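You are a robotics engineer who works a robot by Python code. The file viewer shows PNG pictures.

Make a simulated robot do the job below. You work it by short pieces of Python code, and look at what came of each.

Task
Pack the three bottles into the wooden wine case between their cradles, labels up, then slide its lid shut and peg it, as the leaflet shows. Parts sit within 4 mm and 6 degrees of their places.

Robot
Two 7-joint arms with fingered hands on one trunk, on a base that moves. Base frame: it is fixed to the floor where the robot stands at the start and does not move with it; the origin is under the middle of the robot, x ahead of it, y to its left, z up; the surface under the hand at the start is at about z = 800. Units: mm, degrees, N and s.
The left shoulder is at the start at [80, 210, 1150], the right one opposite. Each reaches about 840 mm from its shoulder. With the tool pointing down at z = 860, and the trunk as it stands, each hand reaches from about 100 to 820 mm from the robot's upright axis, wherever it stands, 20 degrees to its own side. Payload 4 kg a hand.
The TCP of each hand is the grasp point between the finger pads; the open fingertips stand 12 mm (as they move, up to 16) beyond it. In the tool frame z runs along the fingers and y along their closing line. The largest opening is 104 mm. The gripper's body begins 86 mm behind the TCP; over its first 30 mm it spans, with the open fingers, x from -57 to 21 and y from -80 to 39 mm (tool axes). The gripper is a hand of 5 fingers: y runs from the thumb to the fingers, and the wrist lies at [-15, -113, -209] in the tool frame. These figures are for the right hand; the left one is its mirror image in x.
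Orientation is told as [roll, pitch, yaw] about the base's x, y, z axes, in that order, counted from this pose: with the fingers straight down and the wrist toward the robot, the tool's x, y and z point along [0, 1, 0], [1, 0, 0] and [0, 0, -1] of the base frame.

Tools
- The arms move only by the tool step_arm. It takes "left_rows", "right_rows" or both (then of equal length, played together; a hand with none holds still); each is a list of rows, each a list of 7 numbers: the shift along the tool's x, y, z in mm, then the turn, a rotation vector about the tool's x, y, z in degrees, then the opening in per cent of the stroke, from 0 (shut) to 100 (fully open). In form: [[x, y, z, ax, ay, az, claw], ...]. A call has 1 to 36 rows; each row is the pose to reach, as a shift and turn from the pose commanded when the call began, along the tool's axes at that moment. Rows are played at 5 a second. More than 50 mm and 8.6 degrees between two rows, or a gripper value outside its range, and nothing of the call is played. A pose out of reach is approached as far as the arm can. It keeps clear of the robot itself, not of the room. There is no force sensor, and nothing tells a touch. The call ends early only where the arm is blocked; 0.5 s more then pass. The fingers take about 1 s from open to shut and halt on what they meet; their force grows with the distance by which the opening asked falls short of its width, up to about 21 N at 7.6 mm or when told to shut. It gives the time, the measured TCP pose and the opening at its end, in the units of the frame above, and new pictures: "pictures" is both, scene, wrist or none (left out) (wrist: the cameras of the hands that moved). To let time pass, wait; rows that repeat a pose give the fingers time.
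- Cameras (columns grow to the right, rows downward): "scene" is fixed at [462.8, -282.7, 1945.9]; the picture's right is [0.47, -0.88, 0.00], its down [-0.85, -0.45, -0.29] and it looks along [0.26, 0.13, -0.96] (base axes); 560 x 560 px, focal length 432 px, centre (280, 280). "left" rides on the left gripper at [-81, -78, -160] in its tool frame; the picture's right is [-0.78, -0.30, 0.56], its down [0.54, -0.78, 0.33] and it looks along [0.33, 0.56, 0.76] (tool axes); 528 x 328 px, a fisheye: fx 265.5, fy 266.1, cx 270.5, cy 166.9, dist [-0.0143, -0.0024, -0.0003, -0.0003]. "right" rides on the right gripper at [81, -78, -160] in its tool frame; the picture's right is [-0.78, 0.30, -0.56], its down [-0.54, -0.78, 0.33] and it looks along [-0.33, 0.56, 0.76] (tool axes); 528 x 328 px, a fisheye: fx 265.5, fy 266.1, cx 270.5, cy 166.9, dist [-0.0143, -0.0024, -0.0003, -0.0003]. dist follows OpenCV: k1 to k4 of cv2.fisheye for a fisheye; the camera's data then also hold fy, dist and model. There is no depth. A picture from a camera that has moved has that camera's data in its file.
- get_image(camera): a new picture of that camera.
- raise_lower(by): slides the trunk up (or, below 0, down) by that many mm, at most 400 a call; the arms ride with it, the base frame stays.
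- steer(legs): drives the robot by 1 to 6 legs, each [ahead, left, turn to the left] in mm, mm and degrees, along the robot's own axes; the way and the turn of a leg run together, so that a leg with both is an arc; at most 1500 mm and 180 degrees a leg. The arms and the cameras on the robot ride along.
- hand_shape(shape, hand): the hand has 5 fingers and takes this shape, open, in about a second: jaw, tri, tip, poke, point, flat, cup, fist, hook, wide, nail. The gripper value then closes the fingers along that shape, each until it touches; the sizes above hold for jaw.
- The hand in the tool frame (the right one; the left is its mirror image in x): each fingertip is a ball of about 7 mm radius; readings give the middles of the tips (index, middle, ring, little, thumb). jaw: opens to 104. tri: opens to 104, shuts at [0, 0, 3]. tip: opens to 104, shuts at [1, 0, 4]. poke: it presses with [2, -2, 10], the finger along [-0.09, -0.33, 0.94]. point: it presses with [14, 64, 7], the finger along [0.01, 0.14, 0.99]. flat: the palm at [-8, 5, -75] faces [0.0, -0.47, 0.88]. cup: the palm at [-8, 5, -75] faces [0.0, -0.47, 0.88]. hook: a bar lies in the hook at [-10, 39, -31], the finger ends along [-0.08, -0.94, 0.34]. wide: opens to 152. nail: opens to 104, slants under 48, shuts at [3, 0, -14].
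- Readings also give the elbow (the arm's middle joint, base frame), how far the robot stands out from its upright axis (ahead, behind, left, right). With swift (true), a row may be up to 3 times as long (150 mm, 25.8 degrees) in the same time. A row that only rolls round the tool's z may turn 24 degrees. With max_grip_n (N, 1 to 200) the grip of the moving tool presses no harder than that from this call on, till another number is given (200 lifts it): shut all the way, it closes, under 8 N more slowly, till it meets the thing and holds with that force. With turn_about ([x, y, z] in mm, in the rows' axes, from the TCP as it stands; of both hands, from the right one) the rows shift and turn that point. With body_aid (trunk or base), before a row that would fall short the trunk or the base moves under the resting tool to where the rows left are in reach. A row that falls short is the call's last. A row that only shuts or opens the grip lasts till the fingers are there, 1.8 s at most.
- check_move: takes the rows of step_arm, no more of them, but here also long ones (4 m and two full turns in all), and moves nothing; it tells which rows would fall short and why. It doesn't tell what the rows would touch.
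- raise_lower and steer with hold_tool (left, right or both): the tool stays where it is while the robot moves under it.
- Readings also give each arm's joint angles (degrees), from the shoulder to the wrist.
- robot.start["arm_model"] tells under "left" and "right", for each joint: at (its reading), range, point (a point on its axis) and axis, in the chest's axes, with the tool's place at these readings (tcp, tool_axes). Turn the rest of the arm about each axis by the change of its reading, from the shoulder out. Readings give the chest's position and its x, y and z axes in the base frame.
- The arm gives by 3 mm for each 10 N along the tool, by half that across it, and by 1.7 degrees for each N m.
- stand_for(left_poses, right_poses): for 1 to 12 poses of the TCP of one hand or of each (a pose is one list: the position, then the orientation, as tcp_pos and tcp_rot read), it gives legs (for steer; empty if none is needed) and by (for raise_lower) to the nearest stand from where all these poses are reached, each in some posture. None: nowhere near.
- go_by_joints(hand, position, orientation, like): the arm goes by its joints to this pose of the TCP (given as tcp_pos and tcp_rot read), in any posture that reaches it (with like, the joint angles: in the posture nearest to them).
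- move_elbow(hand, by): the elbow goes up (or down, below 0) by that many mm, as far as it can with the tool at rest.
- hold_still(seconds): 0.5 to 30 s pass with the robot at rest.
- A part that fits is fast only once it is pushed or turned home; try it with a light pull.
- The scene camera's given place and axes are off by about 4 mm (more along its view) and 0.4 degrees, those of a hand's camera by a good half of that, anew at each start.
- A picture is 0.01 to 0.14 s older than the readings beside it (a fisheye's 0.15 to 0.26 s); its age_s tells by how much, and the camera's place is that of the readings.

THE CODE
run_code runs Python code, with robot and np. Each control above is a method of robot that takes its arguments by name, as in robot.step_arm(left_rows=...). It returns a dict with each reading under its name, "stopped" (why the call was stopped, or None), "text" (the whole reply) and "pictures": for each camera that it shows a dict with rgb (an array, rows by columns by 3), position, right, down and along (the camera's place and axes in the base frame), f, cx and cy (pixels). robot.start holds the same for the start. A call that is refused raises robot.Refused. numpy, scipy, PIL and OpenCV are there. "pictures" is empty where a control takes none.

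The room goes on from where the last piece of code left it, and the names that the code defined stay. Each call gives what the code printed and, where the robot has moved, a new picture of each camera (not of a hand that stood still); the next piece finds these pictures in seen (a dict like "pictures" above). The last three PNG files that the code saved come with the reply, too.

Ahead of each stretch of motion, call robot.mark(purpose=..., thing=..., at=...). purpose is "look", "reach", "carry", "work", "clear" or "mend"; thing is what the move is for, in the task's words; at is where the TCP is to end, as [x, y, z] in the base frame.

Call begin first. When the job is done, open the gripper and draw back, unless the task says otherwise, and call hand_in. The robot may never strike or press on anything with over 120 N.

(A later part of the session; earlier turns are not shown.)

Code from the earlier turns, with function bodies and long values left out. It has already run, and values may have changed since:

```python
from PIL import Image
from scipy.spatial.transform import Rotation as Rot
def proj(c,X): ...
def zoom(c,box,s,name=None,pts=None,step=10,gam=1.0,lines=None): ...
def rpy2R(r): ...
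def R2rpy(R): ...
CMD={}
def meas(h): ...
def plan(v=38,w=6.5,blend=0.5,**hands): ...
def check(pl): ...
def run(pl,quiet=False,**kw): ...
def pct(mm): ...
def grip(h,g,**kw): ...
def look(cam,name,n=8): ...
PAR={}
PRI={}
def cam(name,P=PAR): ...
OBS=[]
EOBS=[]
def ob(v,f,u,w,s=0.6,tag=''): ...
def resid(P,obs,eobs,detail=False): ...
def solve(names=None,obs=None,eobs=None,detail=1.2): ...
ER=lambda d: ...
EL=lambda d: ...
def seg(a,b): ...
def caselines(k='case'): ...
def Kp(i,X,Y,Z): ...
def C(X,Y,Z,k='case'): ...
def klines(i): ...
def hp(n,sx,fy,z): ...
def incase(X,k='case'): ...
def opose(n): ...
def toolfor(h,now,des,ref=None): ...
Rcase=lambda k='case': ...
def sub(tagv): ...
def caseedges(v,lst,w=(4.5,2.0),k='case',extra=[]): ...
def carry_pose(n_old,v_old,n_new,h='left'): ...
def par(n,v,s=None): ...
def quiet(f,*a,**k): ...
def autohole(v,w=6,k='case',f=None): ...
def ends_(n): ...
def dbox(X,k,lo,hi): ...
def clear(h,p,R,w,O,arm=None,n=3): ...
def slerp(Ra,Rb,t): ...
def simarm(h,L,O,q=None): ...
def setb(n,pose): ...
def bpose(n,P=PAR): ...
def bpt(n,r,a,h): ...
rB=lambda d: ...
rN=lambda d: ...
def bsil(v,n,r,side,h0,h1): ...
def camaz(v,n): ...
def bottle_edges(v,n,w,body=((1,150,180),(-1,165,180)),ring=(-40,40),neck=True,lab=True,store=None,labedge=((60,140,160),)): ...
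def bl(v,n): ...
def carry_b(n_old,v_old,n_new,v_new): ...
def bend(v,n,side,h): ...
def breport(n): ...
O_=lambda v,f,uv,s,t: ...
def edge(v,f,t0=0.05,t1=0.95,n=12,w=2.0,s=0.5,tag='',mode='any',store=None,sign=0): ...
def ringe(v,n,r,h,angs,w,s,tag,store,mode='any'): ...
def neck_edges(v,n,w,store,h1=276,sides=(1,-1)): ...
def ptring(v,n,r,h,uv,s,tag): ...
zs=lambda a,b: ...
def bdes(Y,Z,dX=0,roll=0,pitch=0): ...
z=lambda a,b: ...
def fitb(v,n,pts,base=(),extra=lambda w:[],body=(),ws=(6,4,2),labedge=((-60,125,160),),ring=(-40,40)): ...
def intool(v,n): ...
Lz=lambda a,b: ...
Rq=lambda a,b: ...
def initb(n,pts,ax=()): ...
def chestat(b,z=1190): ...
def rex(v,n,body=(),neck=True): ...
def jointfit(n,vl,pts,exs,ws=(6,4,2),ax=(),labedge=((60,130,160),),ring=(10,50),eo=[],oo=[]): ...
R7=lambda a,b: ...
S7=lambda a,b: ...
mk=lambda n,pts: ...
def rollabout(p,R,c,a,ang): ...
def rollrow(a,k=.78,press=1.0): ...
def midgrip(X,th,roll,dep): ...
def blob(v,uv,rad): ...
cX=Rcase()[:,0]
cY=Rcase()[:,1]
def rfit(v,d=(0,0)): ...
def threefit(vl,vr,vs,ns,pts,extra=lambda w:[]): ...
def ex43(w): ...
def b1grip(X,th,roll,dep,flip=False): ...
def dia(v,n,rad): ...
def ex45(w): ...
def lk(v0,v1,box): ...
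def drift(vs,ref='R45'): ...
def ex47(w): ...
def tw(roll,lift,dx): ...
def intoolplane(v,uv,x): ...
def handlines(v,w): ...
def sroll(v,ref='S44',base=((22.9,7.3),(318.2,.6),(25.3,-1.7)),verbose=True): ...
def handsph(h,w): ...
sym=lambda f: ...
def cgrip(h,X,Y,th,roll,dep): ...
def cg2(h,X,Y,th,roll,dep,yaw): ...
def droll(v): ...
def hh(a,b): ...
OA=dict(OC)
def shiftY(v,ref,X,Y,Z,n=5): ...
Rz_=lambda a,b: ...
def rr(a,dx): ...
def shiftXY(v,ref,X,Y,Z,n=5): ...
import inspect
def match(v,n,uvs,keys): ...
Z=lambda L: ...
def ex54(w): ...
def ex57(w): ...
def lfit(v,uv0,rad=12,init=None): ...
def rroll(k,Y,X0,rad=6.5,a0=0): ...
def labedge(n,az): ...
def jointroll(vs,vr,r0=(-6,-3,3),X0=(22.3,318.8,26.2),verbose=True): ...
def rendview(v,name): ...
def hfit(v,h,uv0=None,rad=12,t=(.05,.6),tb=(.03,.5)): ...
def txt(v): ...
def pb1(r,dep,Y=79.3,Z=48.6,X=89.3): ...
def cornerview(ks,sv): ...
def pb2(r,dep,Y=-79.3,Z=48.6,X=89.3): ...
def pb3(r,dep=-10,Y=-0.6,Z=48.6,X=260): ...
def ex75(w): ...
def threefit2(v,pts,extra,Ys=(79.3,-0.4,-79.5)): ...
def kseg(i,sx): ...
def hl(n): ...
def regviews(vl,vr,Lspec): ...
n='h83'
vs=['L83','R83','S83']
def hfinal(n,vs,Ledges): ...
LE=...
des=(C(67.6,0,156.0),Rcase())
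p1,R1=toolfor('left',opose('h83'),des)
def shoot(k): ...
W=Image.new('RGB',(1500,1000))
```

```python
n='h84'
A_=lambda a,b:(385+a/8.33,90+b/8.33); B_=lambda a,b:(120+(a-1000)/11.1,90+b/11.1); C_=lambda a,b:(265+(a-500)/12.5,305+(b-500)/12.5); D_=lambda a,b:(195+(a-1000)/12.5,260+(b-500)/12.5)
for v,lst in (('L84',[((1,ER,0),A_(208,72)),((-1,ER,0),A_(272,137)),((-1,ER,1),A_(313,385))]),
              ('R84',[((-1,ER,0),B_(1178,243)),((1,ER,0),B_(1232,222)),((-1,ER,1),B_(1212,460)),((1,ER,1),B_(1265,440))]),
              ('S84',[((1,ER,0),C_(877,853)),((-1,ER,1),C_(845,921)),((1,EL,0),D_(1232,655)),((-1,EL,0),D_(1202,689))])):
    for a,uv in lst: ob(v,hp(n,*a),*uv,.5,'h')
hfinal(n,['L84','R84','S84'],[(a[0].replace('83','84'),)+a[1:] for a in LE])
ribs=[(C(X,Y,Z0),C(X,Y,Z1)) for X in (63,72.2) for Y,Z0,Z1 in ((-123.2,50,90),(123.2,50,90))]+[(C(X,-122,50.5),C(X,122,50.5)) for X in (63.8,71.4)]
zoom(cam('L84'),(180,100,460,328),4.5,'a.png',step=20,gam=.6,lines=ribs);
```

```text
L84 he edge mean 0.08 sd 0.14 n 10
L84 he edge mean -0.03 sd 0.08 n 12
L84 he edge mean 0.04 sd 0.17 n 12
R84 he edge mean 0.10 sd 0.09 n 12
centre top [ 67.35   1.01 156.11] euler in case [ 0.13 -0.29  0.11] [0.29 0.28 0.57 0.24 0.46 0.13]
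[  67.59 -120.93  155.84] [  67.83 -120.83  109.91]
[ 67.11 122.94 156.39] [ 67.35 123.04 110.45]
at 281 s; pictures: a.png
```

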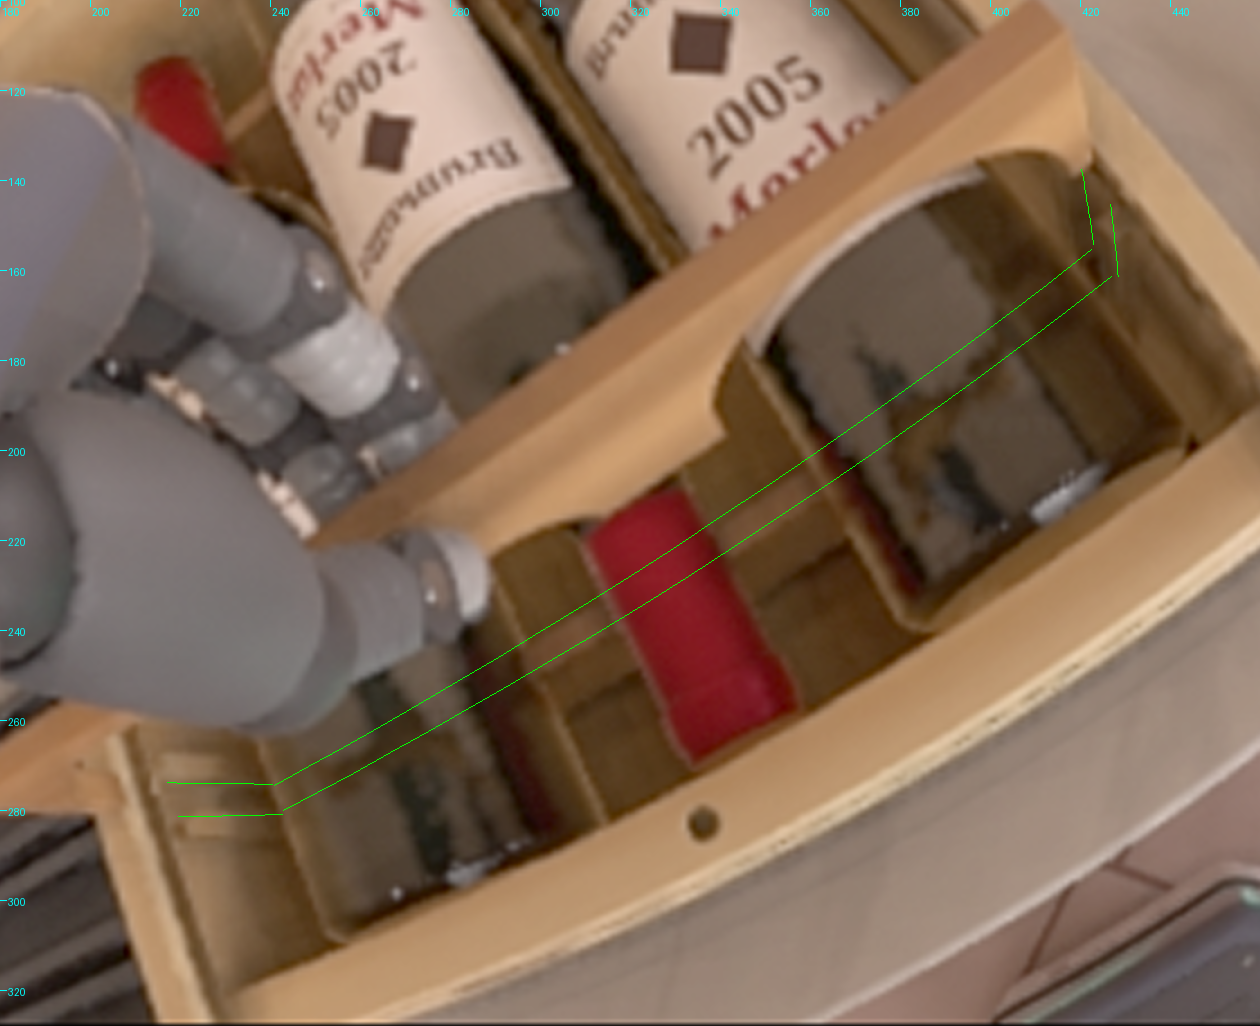

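```python
p,R,_=CMD['left']; pa=p-cY*0.9+cX*.15
def inhand(ref,v):
    return [ (lk(ref,v,b)[0].round(2),round(lk(ref,v,b)[1],2)) for b in ((385,112,412,128),(176,264,200,279))]
run({'left':[(pa+[0,0,-z],R,0) for z in (0,1.5,5,11,18,25,30,32)]})
look('left','L85',1); print(inhand('L84','L85'))
W=Image.new('RGB',(1400,700))
for i,k in enumerate(('L84','L85')): W.paste(zoom(cam(k),(170,60,450,328),2.5,gam=.7,step=20),(700*i,0))
W.save('a.png')
```

```text
t 283.4 stopped None base [155.2, -15.3, -8.7] chest [161.2, -16.7, 1190.7]
left [ 647.5 -114.1  916.6] [0.9, 1.1, -12.6] w 1.8 | meas-cmd [ 0.1  -0.02  0.29] [ 0.25 -0.1  -0.18] 
   q [-53.9, 36.3, 26.0, 93.9, -29.3, -91.2, 13.4] elbow [336.3, 33.7, 939.2]
[(array([ 2.34, -1.99], dtype=float32), 0.93), (array([ 5.6 , -6.65], dtype=float32), 0.61)]
at 284 s; pictures: scene, left, a.png
```

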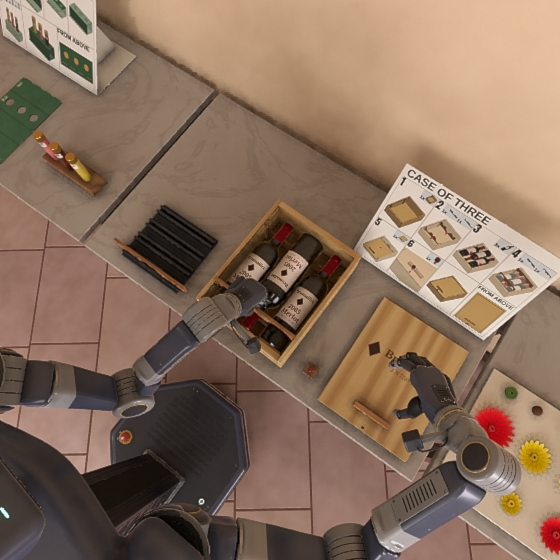

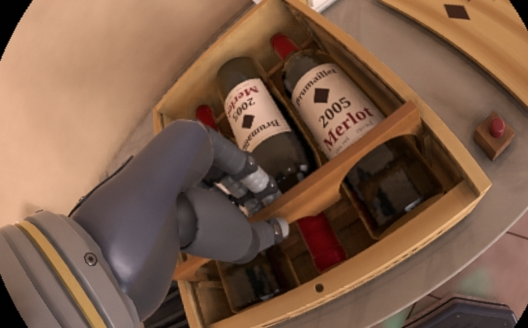

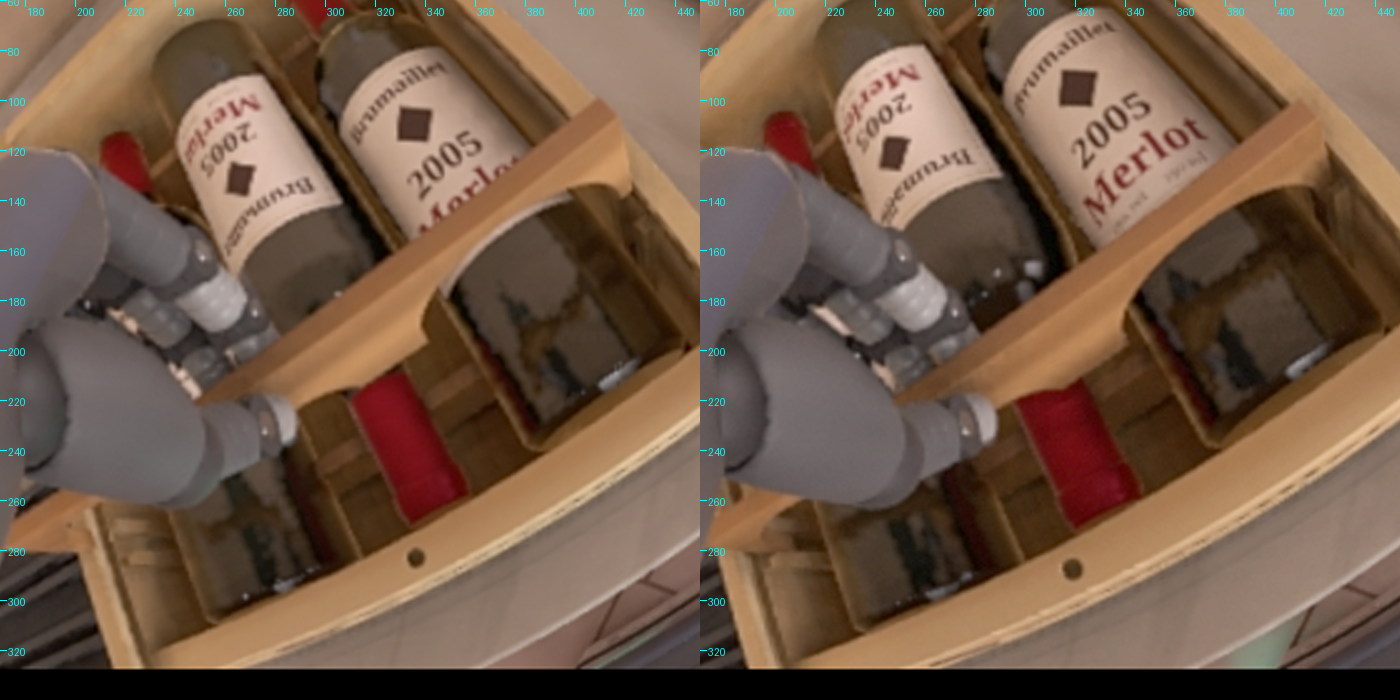

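```python
look('right','R85',2)
W=Image.new('RGB',(1500,1000))
for i,k in enumerate(('L84','L85')):
    W.paste(zoom(cam(k),(160,240,230,310),7.14,gam=.7),(500*i,0))
    W.paste(zoom(cam(k),(380,90,450,160),7.14,gam=.7),(500*i,500))
W.paste(zoom(cam('R85'),(85,30,165,145),6.25,gam=.8),(1000,0))
W.save('a.png')
```

```text
at 284 s; pictures: a.png
```

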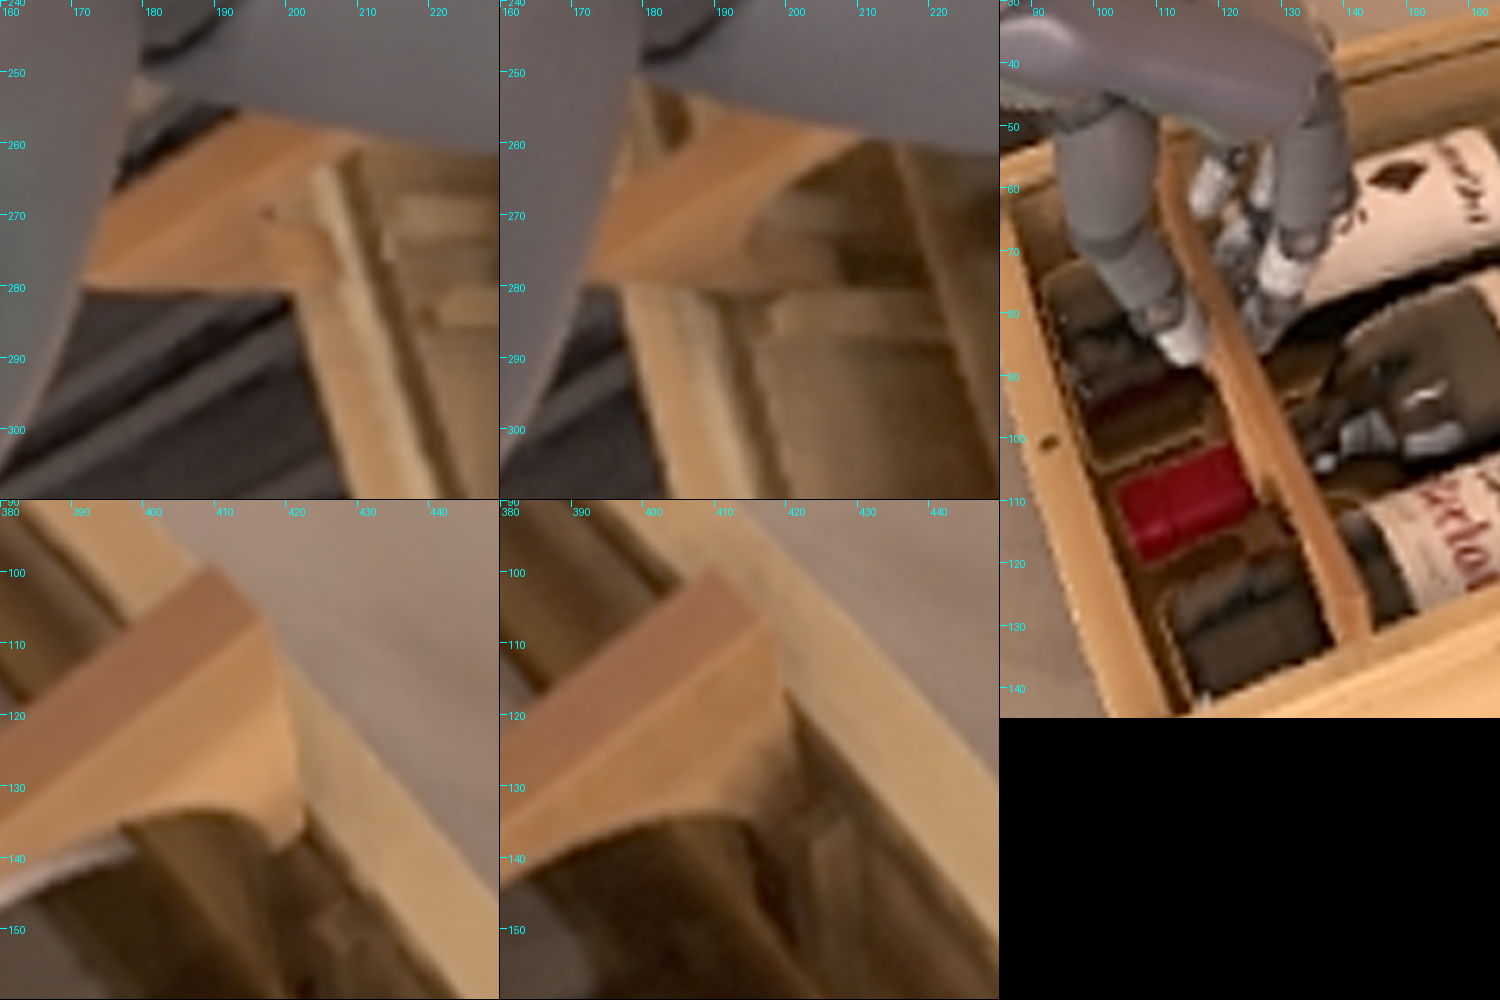

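```python
p,R,_=CMD['left']
rows=[(p+[0,0,-z],R,0) for z in (2,8,15,21,26,29,30.3,30.3)]
run({'left':rows}); look('left','L86',1)
p,R,_=CMD['left']
robot.mark(purpose='clear',thing='upper cradle (front)',at=list(map(float,p+[0,0,45])))
run({'left':[(p,R,pct(26))]+[(p+[0,0,z],R,pct(26)) for z in (3,14,30,42,46)]})
shoot(87); droll('S87')
regviews('L87','R87',[('topB',.1,.9,'sat'),('topR',.4,.8,'sat'),('topR',.02,.15,'sat'),('inF',.1,.9,'lum')])
par('h87',np.r_[C(67.6,0,95),0,0,PAR['case'][2]],[3,3,5,2,2,2])
zoom(cam('L87'),(160,60,500,328),3.6,'a.png',step=20,gam=.8,lines=hl('h87')[:2])
zoom(cam('R87'),(60,0,220,160),7,'b.png',step=20,gam=.8,lines=hl('h87')[:2]);
```

```text
t 285.4 stopped None base [155.1, -15.3, -8.7] chest [160.6, -16.3, 1189.5]
left [ 646.8 -113.   886.1] [0.9, 1.1, -12.6] w 1.4 | meas-cmd [-0.6   1.08  0.09] [ 0.25 -0.1  -0.18] 
   q [-55.3, 32.9, 28.0, 92.4, -28.4, -86.5, 15.0] elbow [325.8, 46.0, 932.1]
t 288.7 stopped None base [155.2, -15.3, -8.7] chest [161.0, -16.4, 1189.5]
left [ 649.1 -112.7  931.8] [0.9, 1.1, -12.6] w 25.0 | meas-cmd [ 1.7   1.38 -0.21] [ 0.25 -0.1  -0.18] 
   q [-53.9, 38.6, 26.3, 94.3, -30.3, -93.1, 11.8] elbow [340.0, 22.9, 946.7]
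S87 | X 23.1 roll  -2.6 (34/153) | X 319.0 roll   3.3 (34/160) | X 27.0 roll   6.5 (33/145)
L87 [-1.59 -1.68  0.32 -0.08  0.09 -0.04]
R87 [-0.39  0.3   0.01  0.02  0.02  0.09]
at 289 s; pictures: scene, left, a.png, b.png
```

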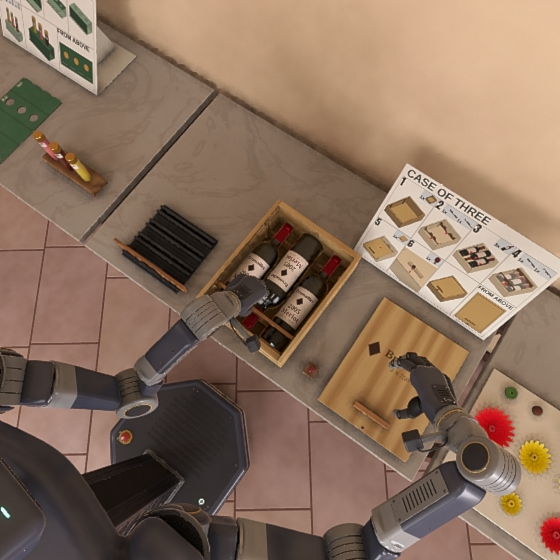

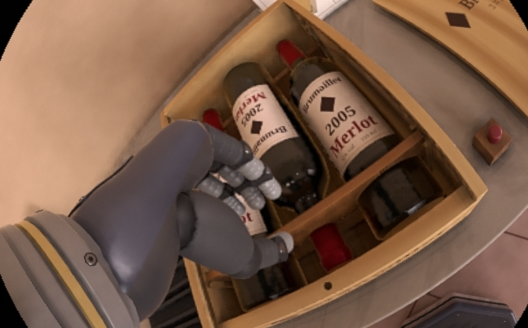

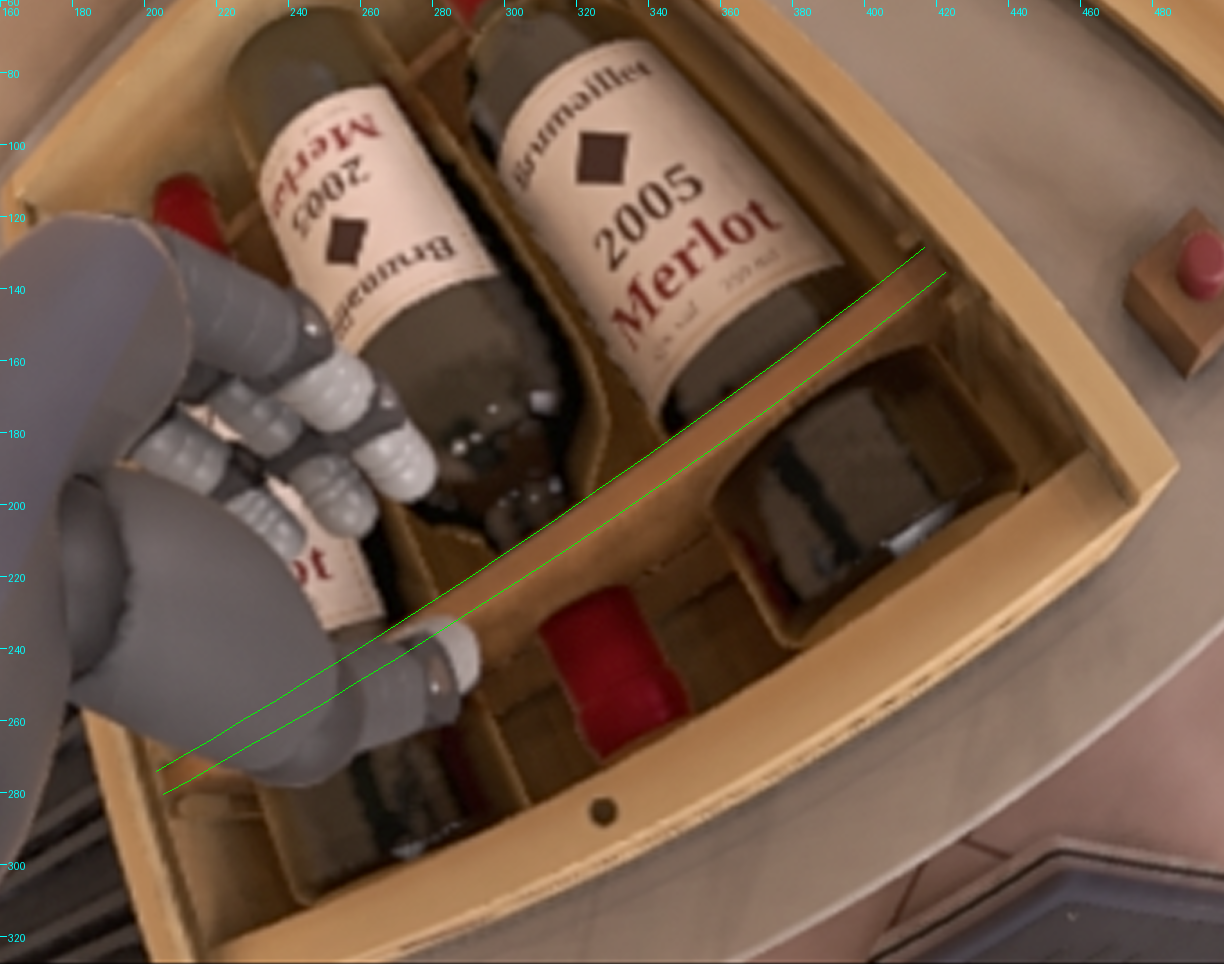

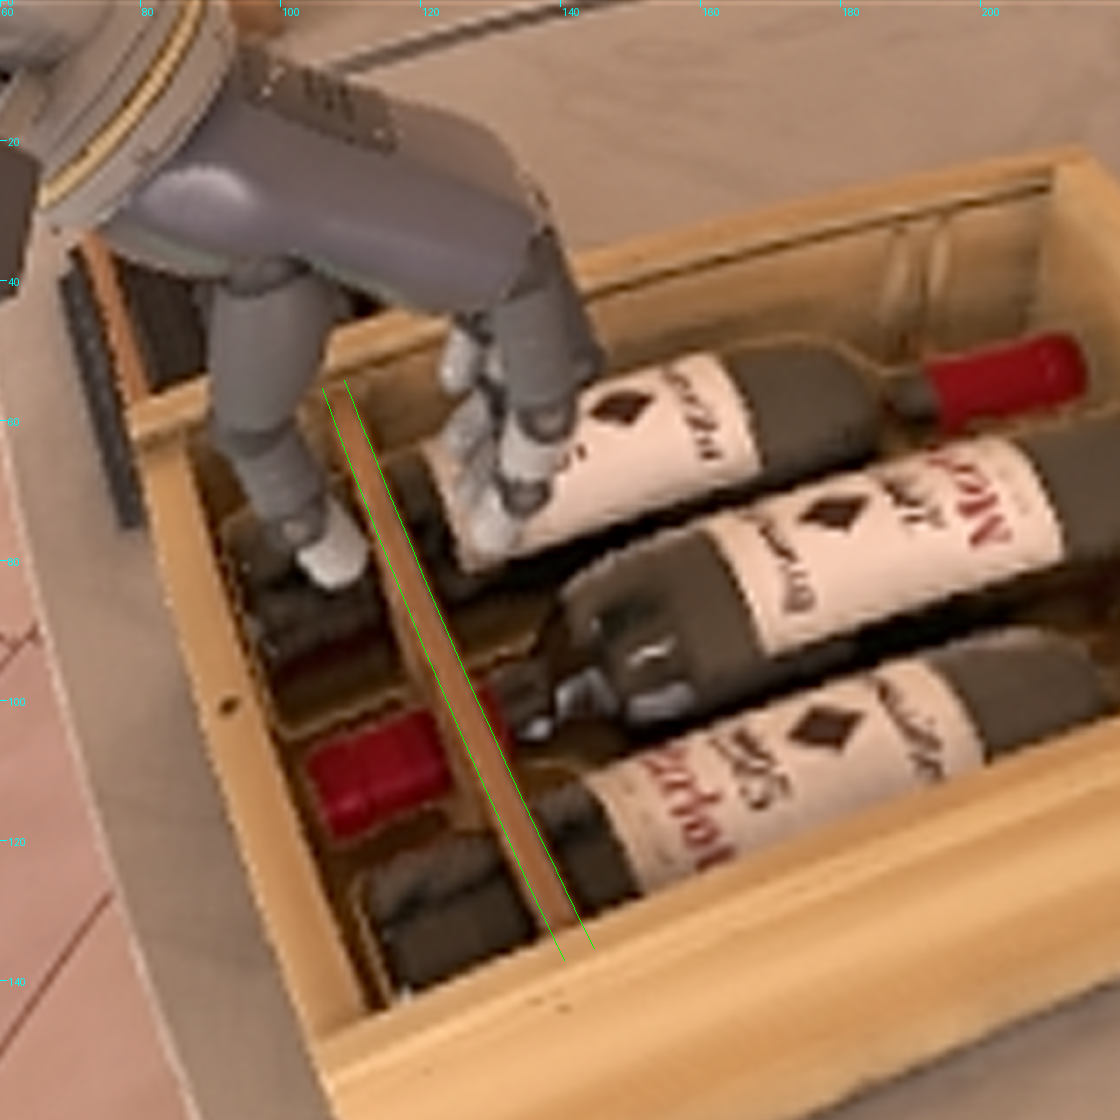

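```python
OA.pop('k4',None)
OA['upF']=lambda X:dbox(X,'case',(63.8,-122,50),(71.4,122,95))
# clearance of the pinch at the seat
for Y,Z_ in ((34,87),(36,87),(38,86.5),(40,86)):
    print(Y,Z_,clear('left',C(276.8,Y,Z_),rpy2R([0.6,1,-12.4]),6,{k:OA[k] for k in OA if k!='crB'},n=3),clear('left',C(276.8,Y,Z_),rpy2R([0.6,1,-12.4]),22,{k:OA[k] for k in OA if k!='crB'},n=2))
p,R,g=CMD['left']; Rk1=rpy2R([0,0,-7.0]); pk=Kp(1,0,38,39.0); oL=np.array([0,-.8,.5])
PL=plan(left=[(p+[0,25,22],R,pct(26)),(pk+[2,-70,105],slerp(R,Rk1,.8),pct(26)),(pk-oL+[0,0,45],Rk1,pct(26)),(pk-oL+[0,0,22],Rk1,pct(26),20)],blend=.6)
simarm('left',PL['left'],OA); r=check(PL)
if 'every row' in r['text']:
    robot.mark(purpose='reach',thing='upper cradle (back)',at=list(map(float,pk)))
    run(PL); look('left','L88'); look('scene','S88'); par('v_L88',np.zeros(6)); droll('S88')
    zoom(cam('L88'),(160,40,528,328),3.3,'a.png',step=20,gam=.8,lines=klines(1)+caselines())
```

```text
34 87 [(-0.2, 'b3', 0), (7.3, 'wallB', 7), (20.9, 'b1', 10)] [(-0.5, 'b3', 0), (4.7, 'wallB', 7)]
36 87 [(1.1, 'b3', 0), (7.3, 'wallB', 7), (20.0, 'b1', 10)] [(0.7, 'b3', 0), (4.7, 'wallB', 7)]
38 86.5 [(2.1, 'b3', 0), (7.0, 'wallB', 7), (18.8, 'b1', 10)] [(1.7, 'b3', 0), (4.3, 'wallB', 7)]
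40 86 [(3.2, 'b3', 0), (6.6, 'wallB', 7), (17.6, 'b1', 10)] [(2.8, 'b3', 0), (3.9, 'wallB', 7)]
0 [-56.  40.  30.  94. -32. -93.  10.] e0 elb [337.  16. 948.] (161, 'wallF') (30.3, 'upF', 0)
3 [-61.  42.  49. 108. -34. -95. -10.] e0 elb [321.  -2. 957.] (175, 'wallL') (35.0, 'wallL', 10)
6 [-58.  50.  71. 118. -33. -94. -37.] e0 elb [341. -33. 991.] (183, 'wallL') (67.3, 'wallL', 0)
9 [-42.  61.  87. 119. -31. -92. -66.] e0 elb [ 419.  -35. 1045.] (169, 'wallL') (64.4, 'k1', 20)
12 [-35.  59.  98. 113. -22. -87. -77.] e0 elb [ 442.  -11. 1037.] (146, 'wallL') (12.3, 'k1', 0)
13 [-35.  59.  99. 113. -22. -86. -77.] e0 elb [ 442.  -12. 1037.] (146, 'wallL') (11.0, 'k1', 0)
14 rows: every row is in reach
left fingertips at the last pose, as now bent (base frame): [[657.0, 239.0, 860.0], [659.0, 255.0, 860.0], [661.0, 272.0, 864.0], [666.0, 286.0, 876.0], [617.0, 250.0, 861.0]]
t 291.8 stopped None base [155.2, -15.3, -8.7] chest [160.9, -13.7, 1190.5]
left [639.1 247.8 864.4] [0.2, 0.2, -7.1] w 25.1 | meas-cmd [2.45 1.53 1.67] [ 0.22  0.17 -0.1 ] 
   q [-19.3, 16.6, 55.1, 112.9, 7.5, -92.0, -34.7] elbow [328.5, 132.5, 902.0]
S88 | X 23.1 roll  -2.6 (36/160) | X 319.0 roll   3.3 (37/166) | X 26.9 roll   6.5 (34/151)
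at 292 s; pictures: scene, left, a.png
```

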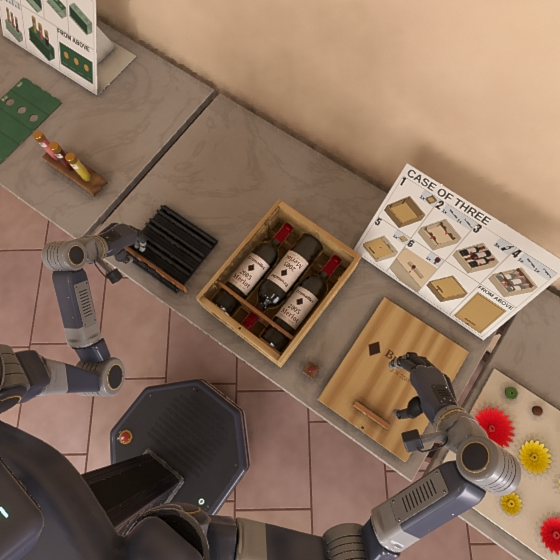

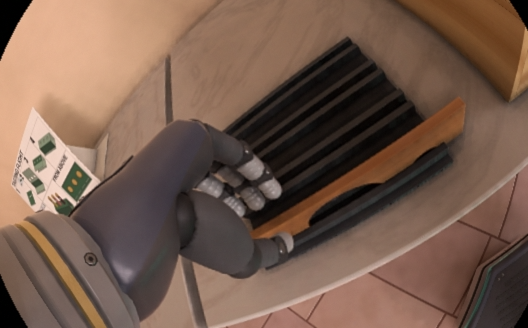

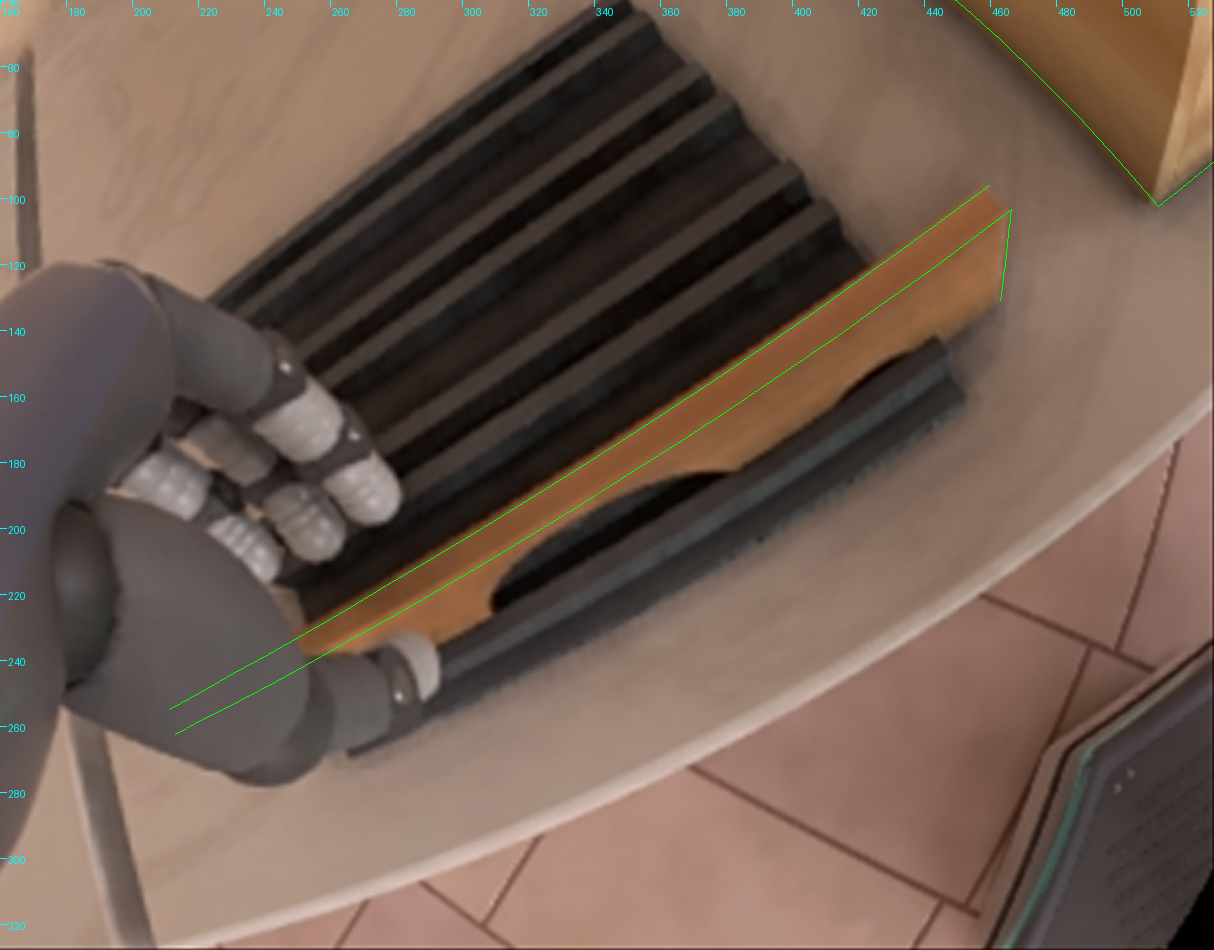

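```python
p=pk-np.array([0.3,0,.7])
run(plan(left=[(p,Rk1,pct(26),12)],blend=.35),quiet=True)
grip('left',0,max_grip_n=10)
look('left','L89',2)
pc=C(276.6,39,158)-np.array([0,0,.7]); Rc1=rpy2R([0.6,1.0,-12.4])
robot.mark(purpose='carry',thing='upper cradle (back)',at=list(map(float,C(276.6,39,86.5))))
PL=plan(left=[(p+[0,0,25],Rk1,0,12),(p+[0,0,75],Rk1,0,25),(p+[25,-30,135],Rk1,0),(pc+[-25,40,20],Rc1,0),(pc,Rc1,0,20)],blend=.55); r=check(PL)
print([tuple(incase(p_).round()) for p_,R_,g_ in PL['left'][:10]])
if 'every row' in r['text']:
    run(PL); shoot(90)
    for k in ('L90','R90'): par('v_'+k,np.zeros(6))
    pm,Rm=meas('left'); par('h90',np.r_[pm+Rm@[-39,-2,-8],0,0,PAR['case'][2]],[10,10,10,5,5,5])
    zoom(cam('L90'),(160,0,528,328),3.3,'a.png',step=20,gam=.8,lines=hl('h90')+caselines())
    zoom(cam('R90'),(120,0,290,130),7,'b.png',step=20,gam=.8)
```

```text
t 294.2 stopped None base [155.2, -15.3, -8.7] chest [161.1, -13.8, 1190.5]
left [638.  246.2 840.9] [0.3, 0.1, -7.1] w 4.0 | meas-cmd [1.65 0.73 0.37] [ 0.31  0.06 -0.1 ] 
   q [-21.3, 12.3, 55.6, 111.0, 10.0, -86.8, -33.0] elbow [302.8, 143.6, 895.1]
20 rows: every row is in reach
left fingertips at the last pose, as now bent (base frame): [[863.0, -118.0, 955.0], [868.0, -102.0, 956.0], [869.0, -85.0, 959.0], [872.0, -70.0, 972.0], [846.0, -108.0, 957.0]]
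[(np.float64(0.0), np.float64(355.0), np.float64(40.0)), (np.float64(0.0), np.float64(355.0), np.float64(47.0)), (np.float64(0.0), np.float64(355.0), np.float64(60.0)), (np.float64(0.0), np.float64(355.0), np.float64(80.0)), (np.float64(2.0), np.float64(354.0), np.float64(104.0)), (np.float64(11.0), np.float64(346.0), np.float64(133.0)), (np.float64(27.0), np.float64(331.0), np.float64(161.0)), (np.float64(48.0), np.float64(308.0), np.float64(173.0)), (np.float64(71.0), np.float64(281.0), np.float64(174.0)), (np.float64(96.0), np.float64(252.0), np.float64(175.0))]
t 299.3 stopped None base [155.2, -15.3, -8.7] chest [161.7, -16.6, 1190.2]
left [ 857.7 -111.3  958.6] [0.4, 1.0, -12.5] w 1.6 | meas-cmd [ 0.12 -0.47 -0.93] [-0.2   0.04 -0.1 ] 
   q [-28.0, 68.7, 25.0, 42.4, -29.0, -71.6, 6.5] elbow [483.4, 11.4, 1063.0]
at 299 s; pictures: scene, left, a.png, b.png
```

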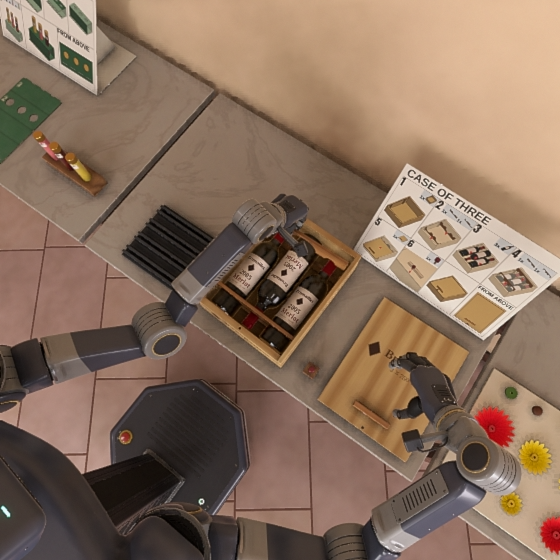

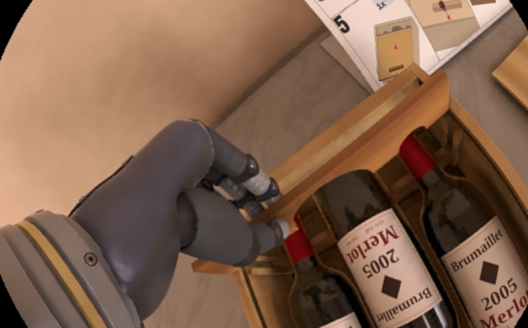

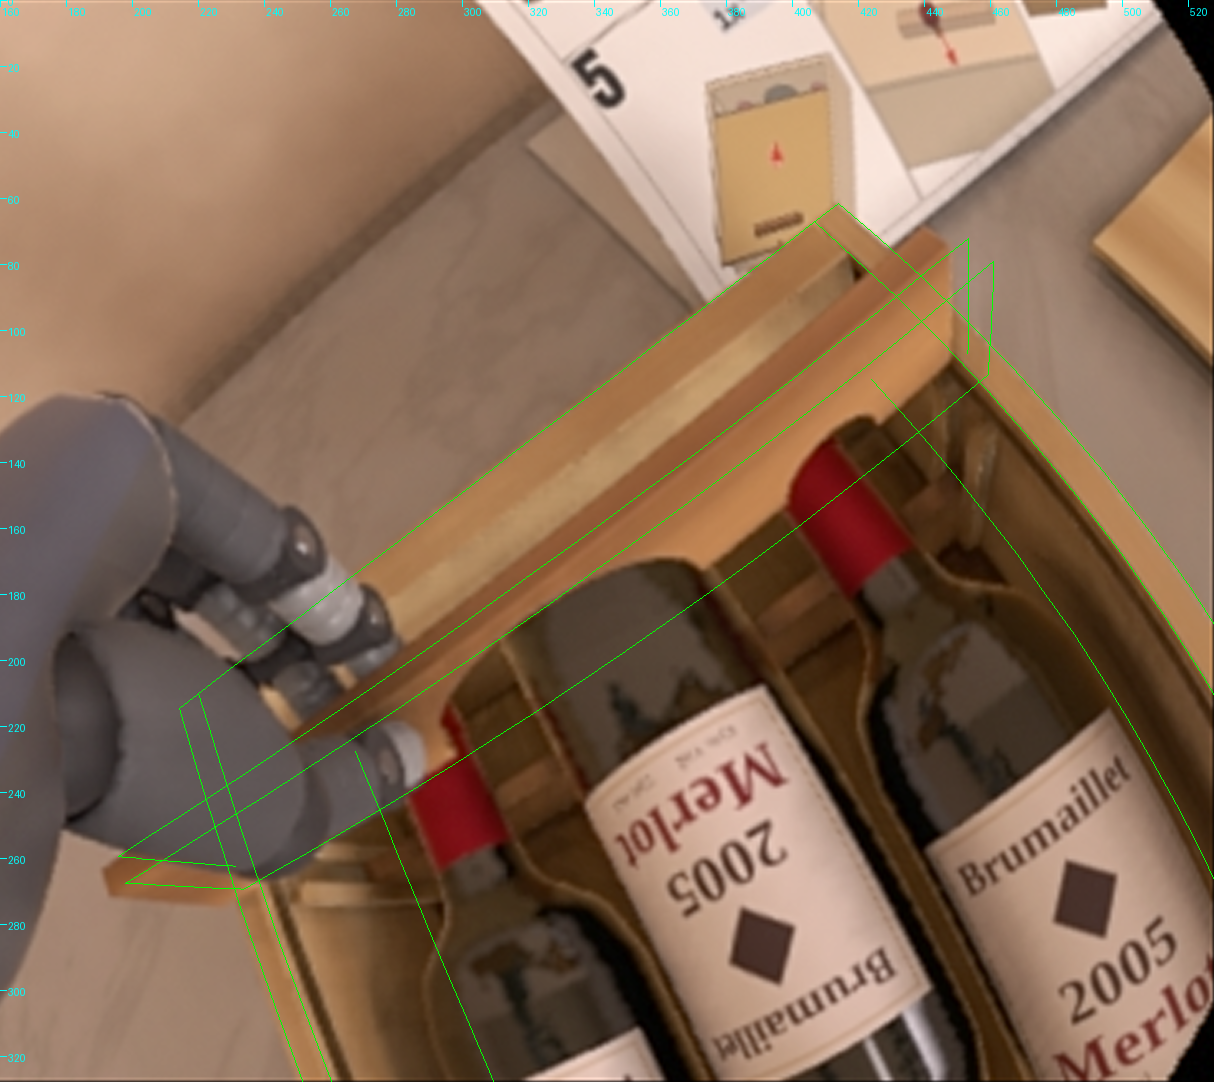

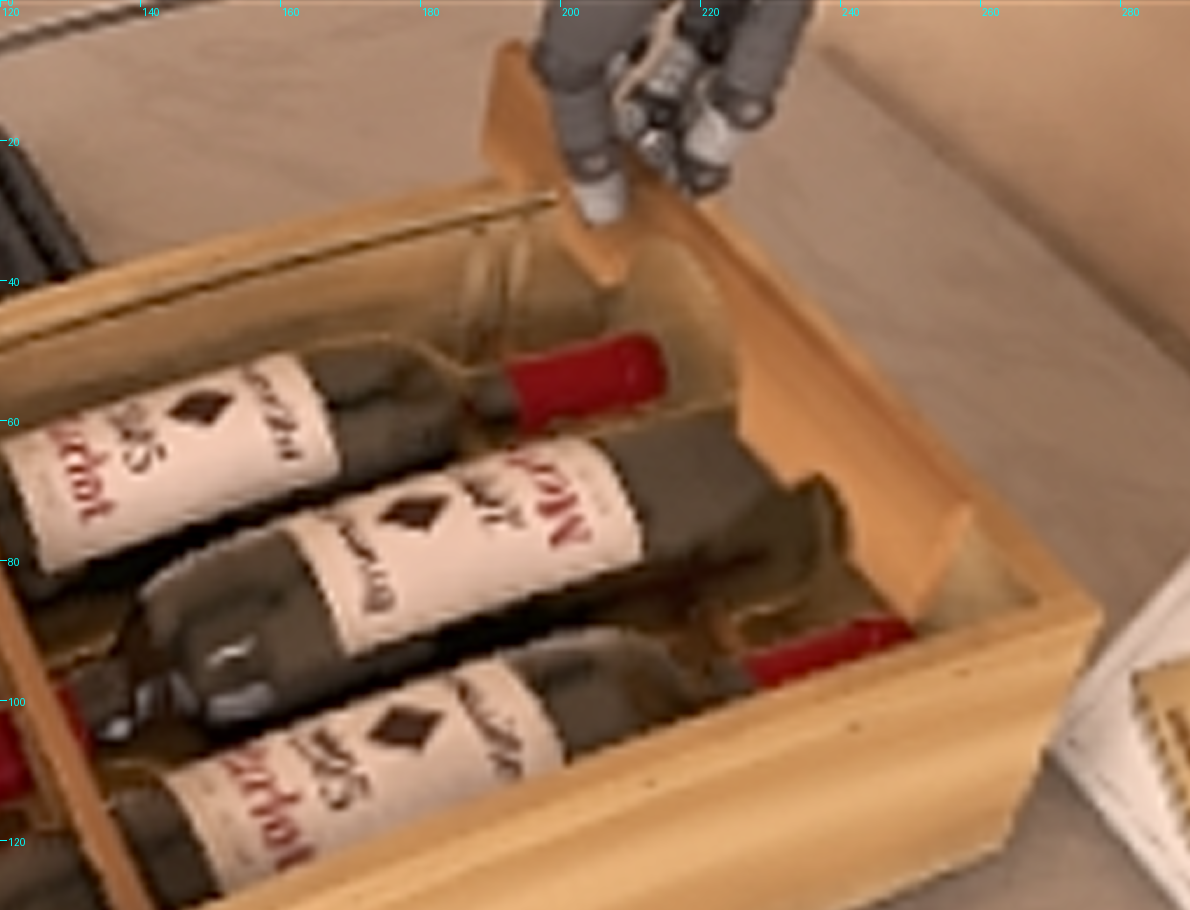

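```python
def sheet(specs,gam=.8,name='a.png'):
    W=Image.new('RGB',(1500,1000)); conv=[]
    for i,(v,x0,y0,sz) in enumerate(specs):
        s=500/sz; ox,oy=500*(i%3),500*(i//3); W.paste(zoom(cam(v),(x0,y0,x0+sz,y0+sz),s,gam=gam),(ox,oy))
        conv.append(lambda a,b,x0=x0,y0=y0,s=s,ox=ox,oy=oy:(x0+(a-ox)/s,y0+(b-oy)/s))
    W.save(name); return conv
print(proj(cam('S90'),np.array([hp('h90',0,f,0)(PAR) for f in (ER,EL)])))
cv_=sheet([('L90',405,55,60),('L90',185,235,60),('R90',228,55,45),('R90',170,0,45),('S90',325,240,40),('S90',250,180,40)])
```

```text
[[345.48 266.46]
 [265.33 210.48]]
at 299 s; pictures: a.png
```

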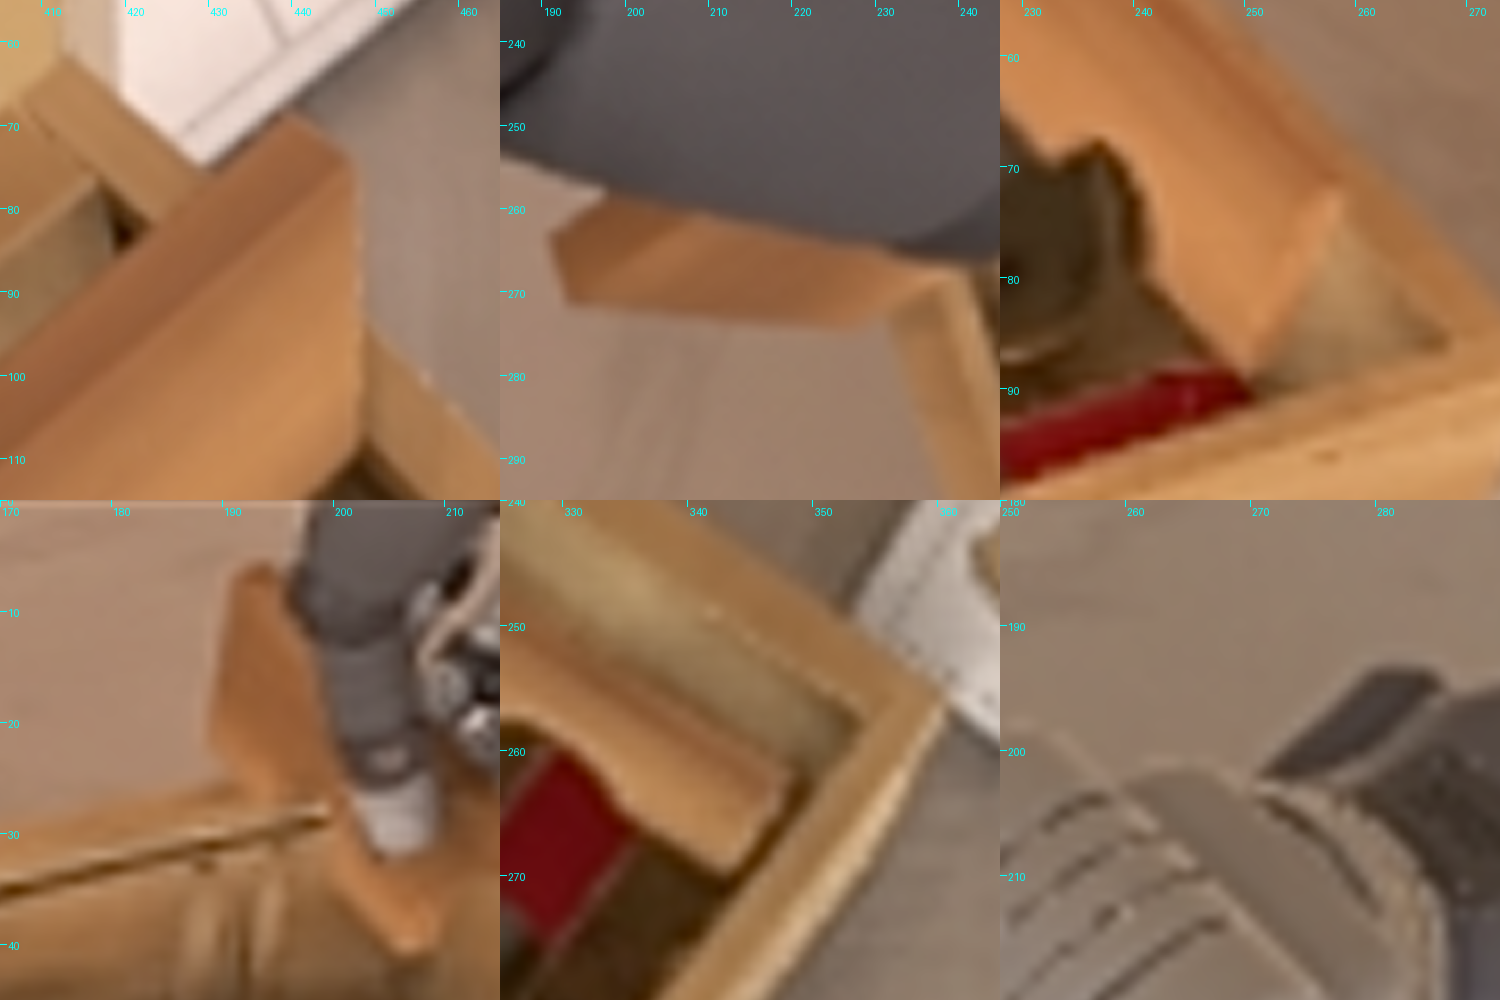

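```python
def regback(vl,vr):
    for v in (vl,vr):
        OBS[:]=[o for o in OBS if o[0]!=v]; EOBS[:]=[o for o in EOBS if o[0]!=v]; par('v_'+v,np.zeros(6))
    quiet(caseedges,vl,[('topB',.35,.95,'sat'),('topR',.45,.78,'sat'),('topL',.5,.75,'sat'),('inR',.45,.75,'lum')],w=(3,1.5)); print(vl,PAR['v_'+vl])
    autohole(vr,3); quiet(caseedges,vr,[('topB',.6,.95,'sat'),('botR',.05,.95,'sat'),('inR',.35,.7,'lum'),('topL',.1,.7,'sat')],w=(3,1.5)); print(vr,PAR['v_'+vr])
regback('L90','R90')
n='h90'
for v,lst in (('L90',[((1,ER,0),cv_[0](287,111)),((-1,ER,0),cv_[0](355,161)),((-1,ER,1),cv_[0](364,447)),((1,EL,0),cv_[1](547,236)),((-1,EL,0),cv_[1](566,304)),((-1,EL,1),cv_[1](852,331))]),
              ('R90',[((-1,EL,0),cv_[3](233,572)),((1,EL,0),cv_[3](270,562)),((-1,EL,1),cv_[3](207,742)),((1,ER,0),cv_[2](1346,188))]),
              ('S90',[((1,ER,0),cv_[4](797,770)),((-1,ER,1),cv_[4](727,882))])):
    for a,uv in lst: ob(v,hp(n,*a),*uv,.5,'h')
LE=[('L90',(-1,ER,1),(-1,EL,1),.01,.1,'lum'),('L90',(-1,ER,1),(-1,EL,1),.25,.33,'lum'),('L90',(-1,EL,0),(-1,EL,1),.15,.85,'sat'),('R90',(-1,ER,1),(-1,EL,1),.25,.33,'sat')]
hfinal(n,['L90','R90','S90'],LE)
slot=[(C(X,Y,50),C(X,Y,90)) for X in (270.2,279.4) for Y in (-123.2,123.2)]+[(C(X,-122,50.5),C(X,122,50.5)) for X in (271,278.6)]
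zoom(cam('L90'),(180,40,500,328),3.8,'a.png',step=20,gam=.7,lines=hl(n)+caselines()+slot);
```

```text
L90 [-0.09 -0.47 -0.99 -0.08 -0.01  0.03]
R90 [-0.7  -0.07  0.03  0.02 -0.05  0.18]
L90 h [-1.42  1.  ]
L90 h [ 1.28 -0.1 ]
R90 h [ 0.72 -0.89]
L90 he edge mean -0.04 sd 0.04 n 12
L90 he edge mean 0.03 sd 0.06 n 12
L90 he edge mean 0.02 sd 0.14 n 12
R90 he edge mean 0.23 sd 0.05 n 12
centre top [276.92   0.08 163.59] euler in case [2.97 0.65 3.92] [0.44 0.53 0.4  0.3  0.35 0.21]
[ 285.17 -121.42  157.28] [ 284.49 -119.08  111.41]
[268.68 121.57 169.89] [267.99 123.9  124.02]
at 299 s; pictures: a.png
```

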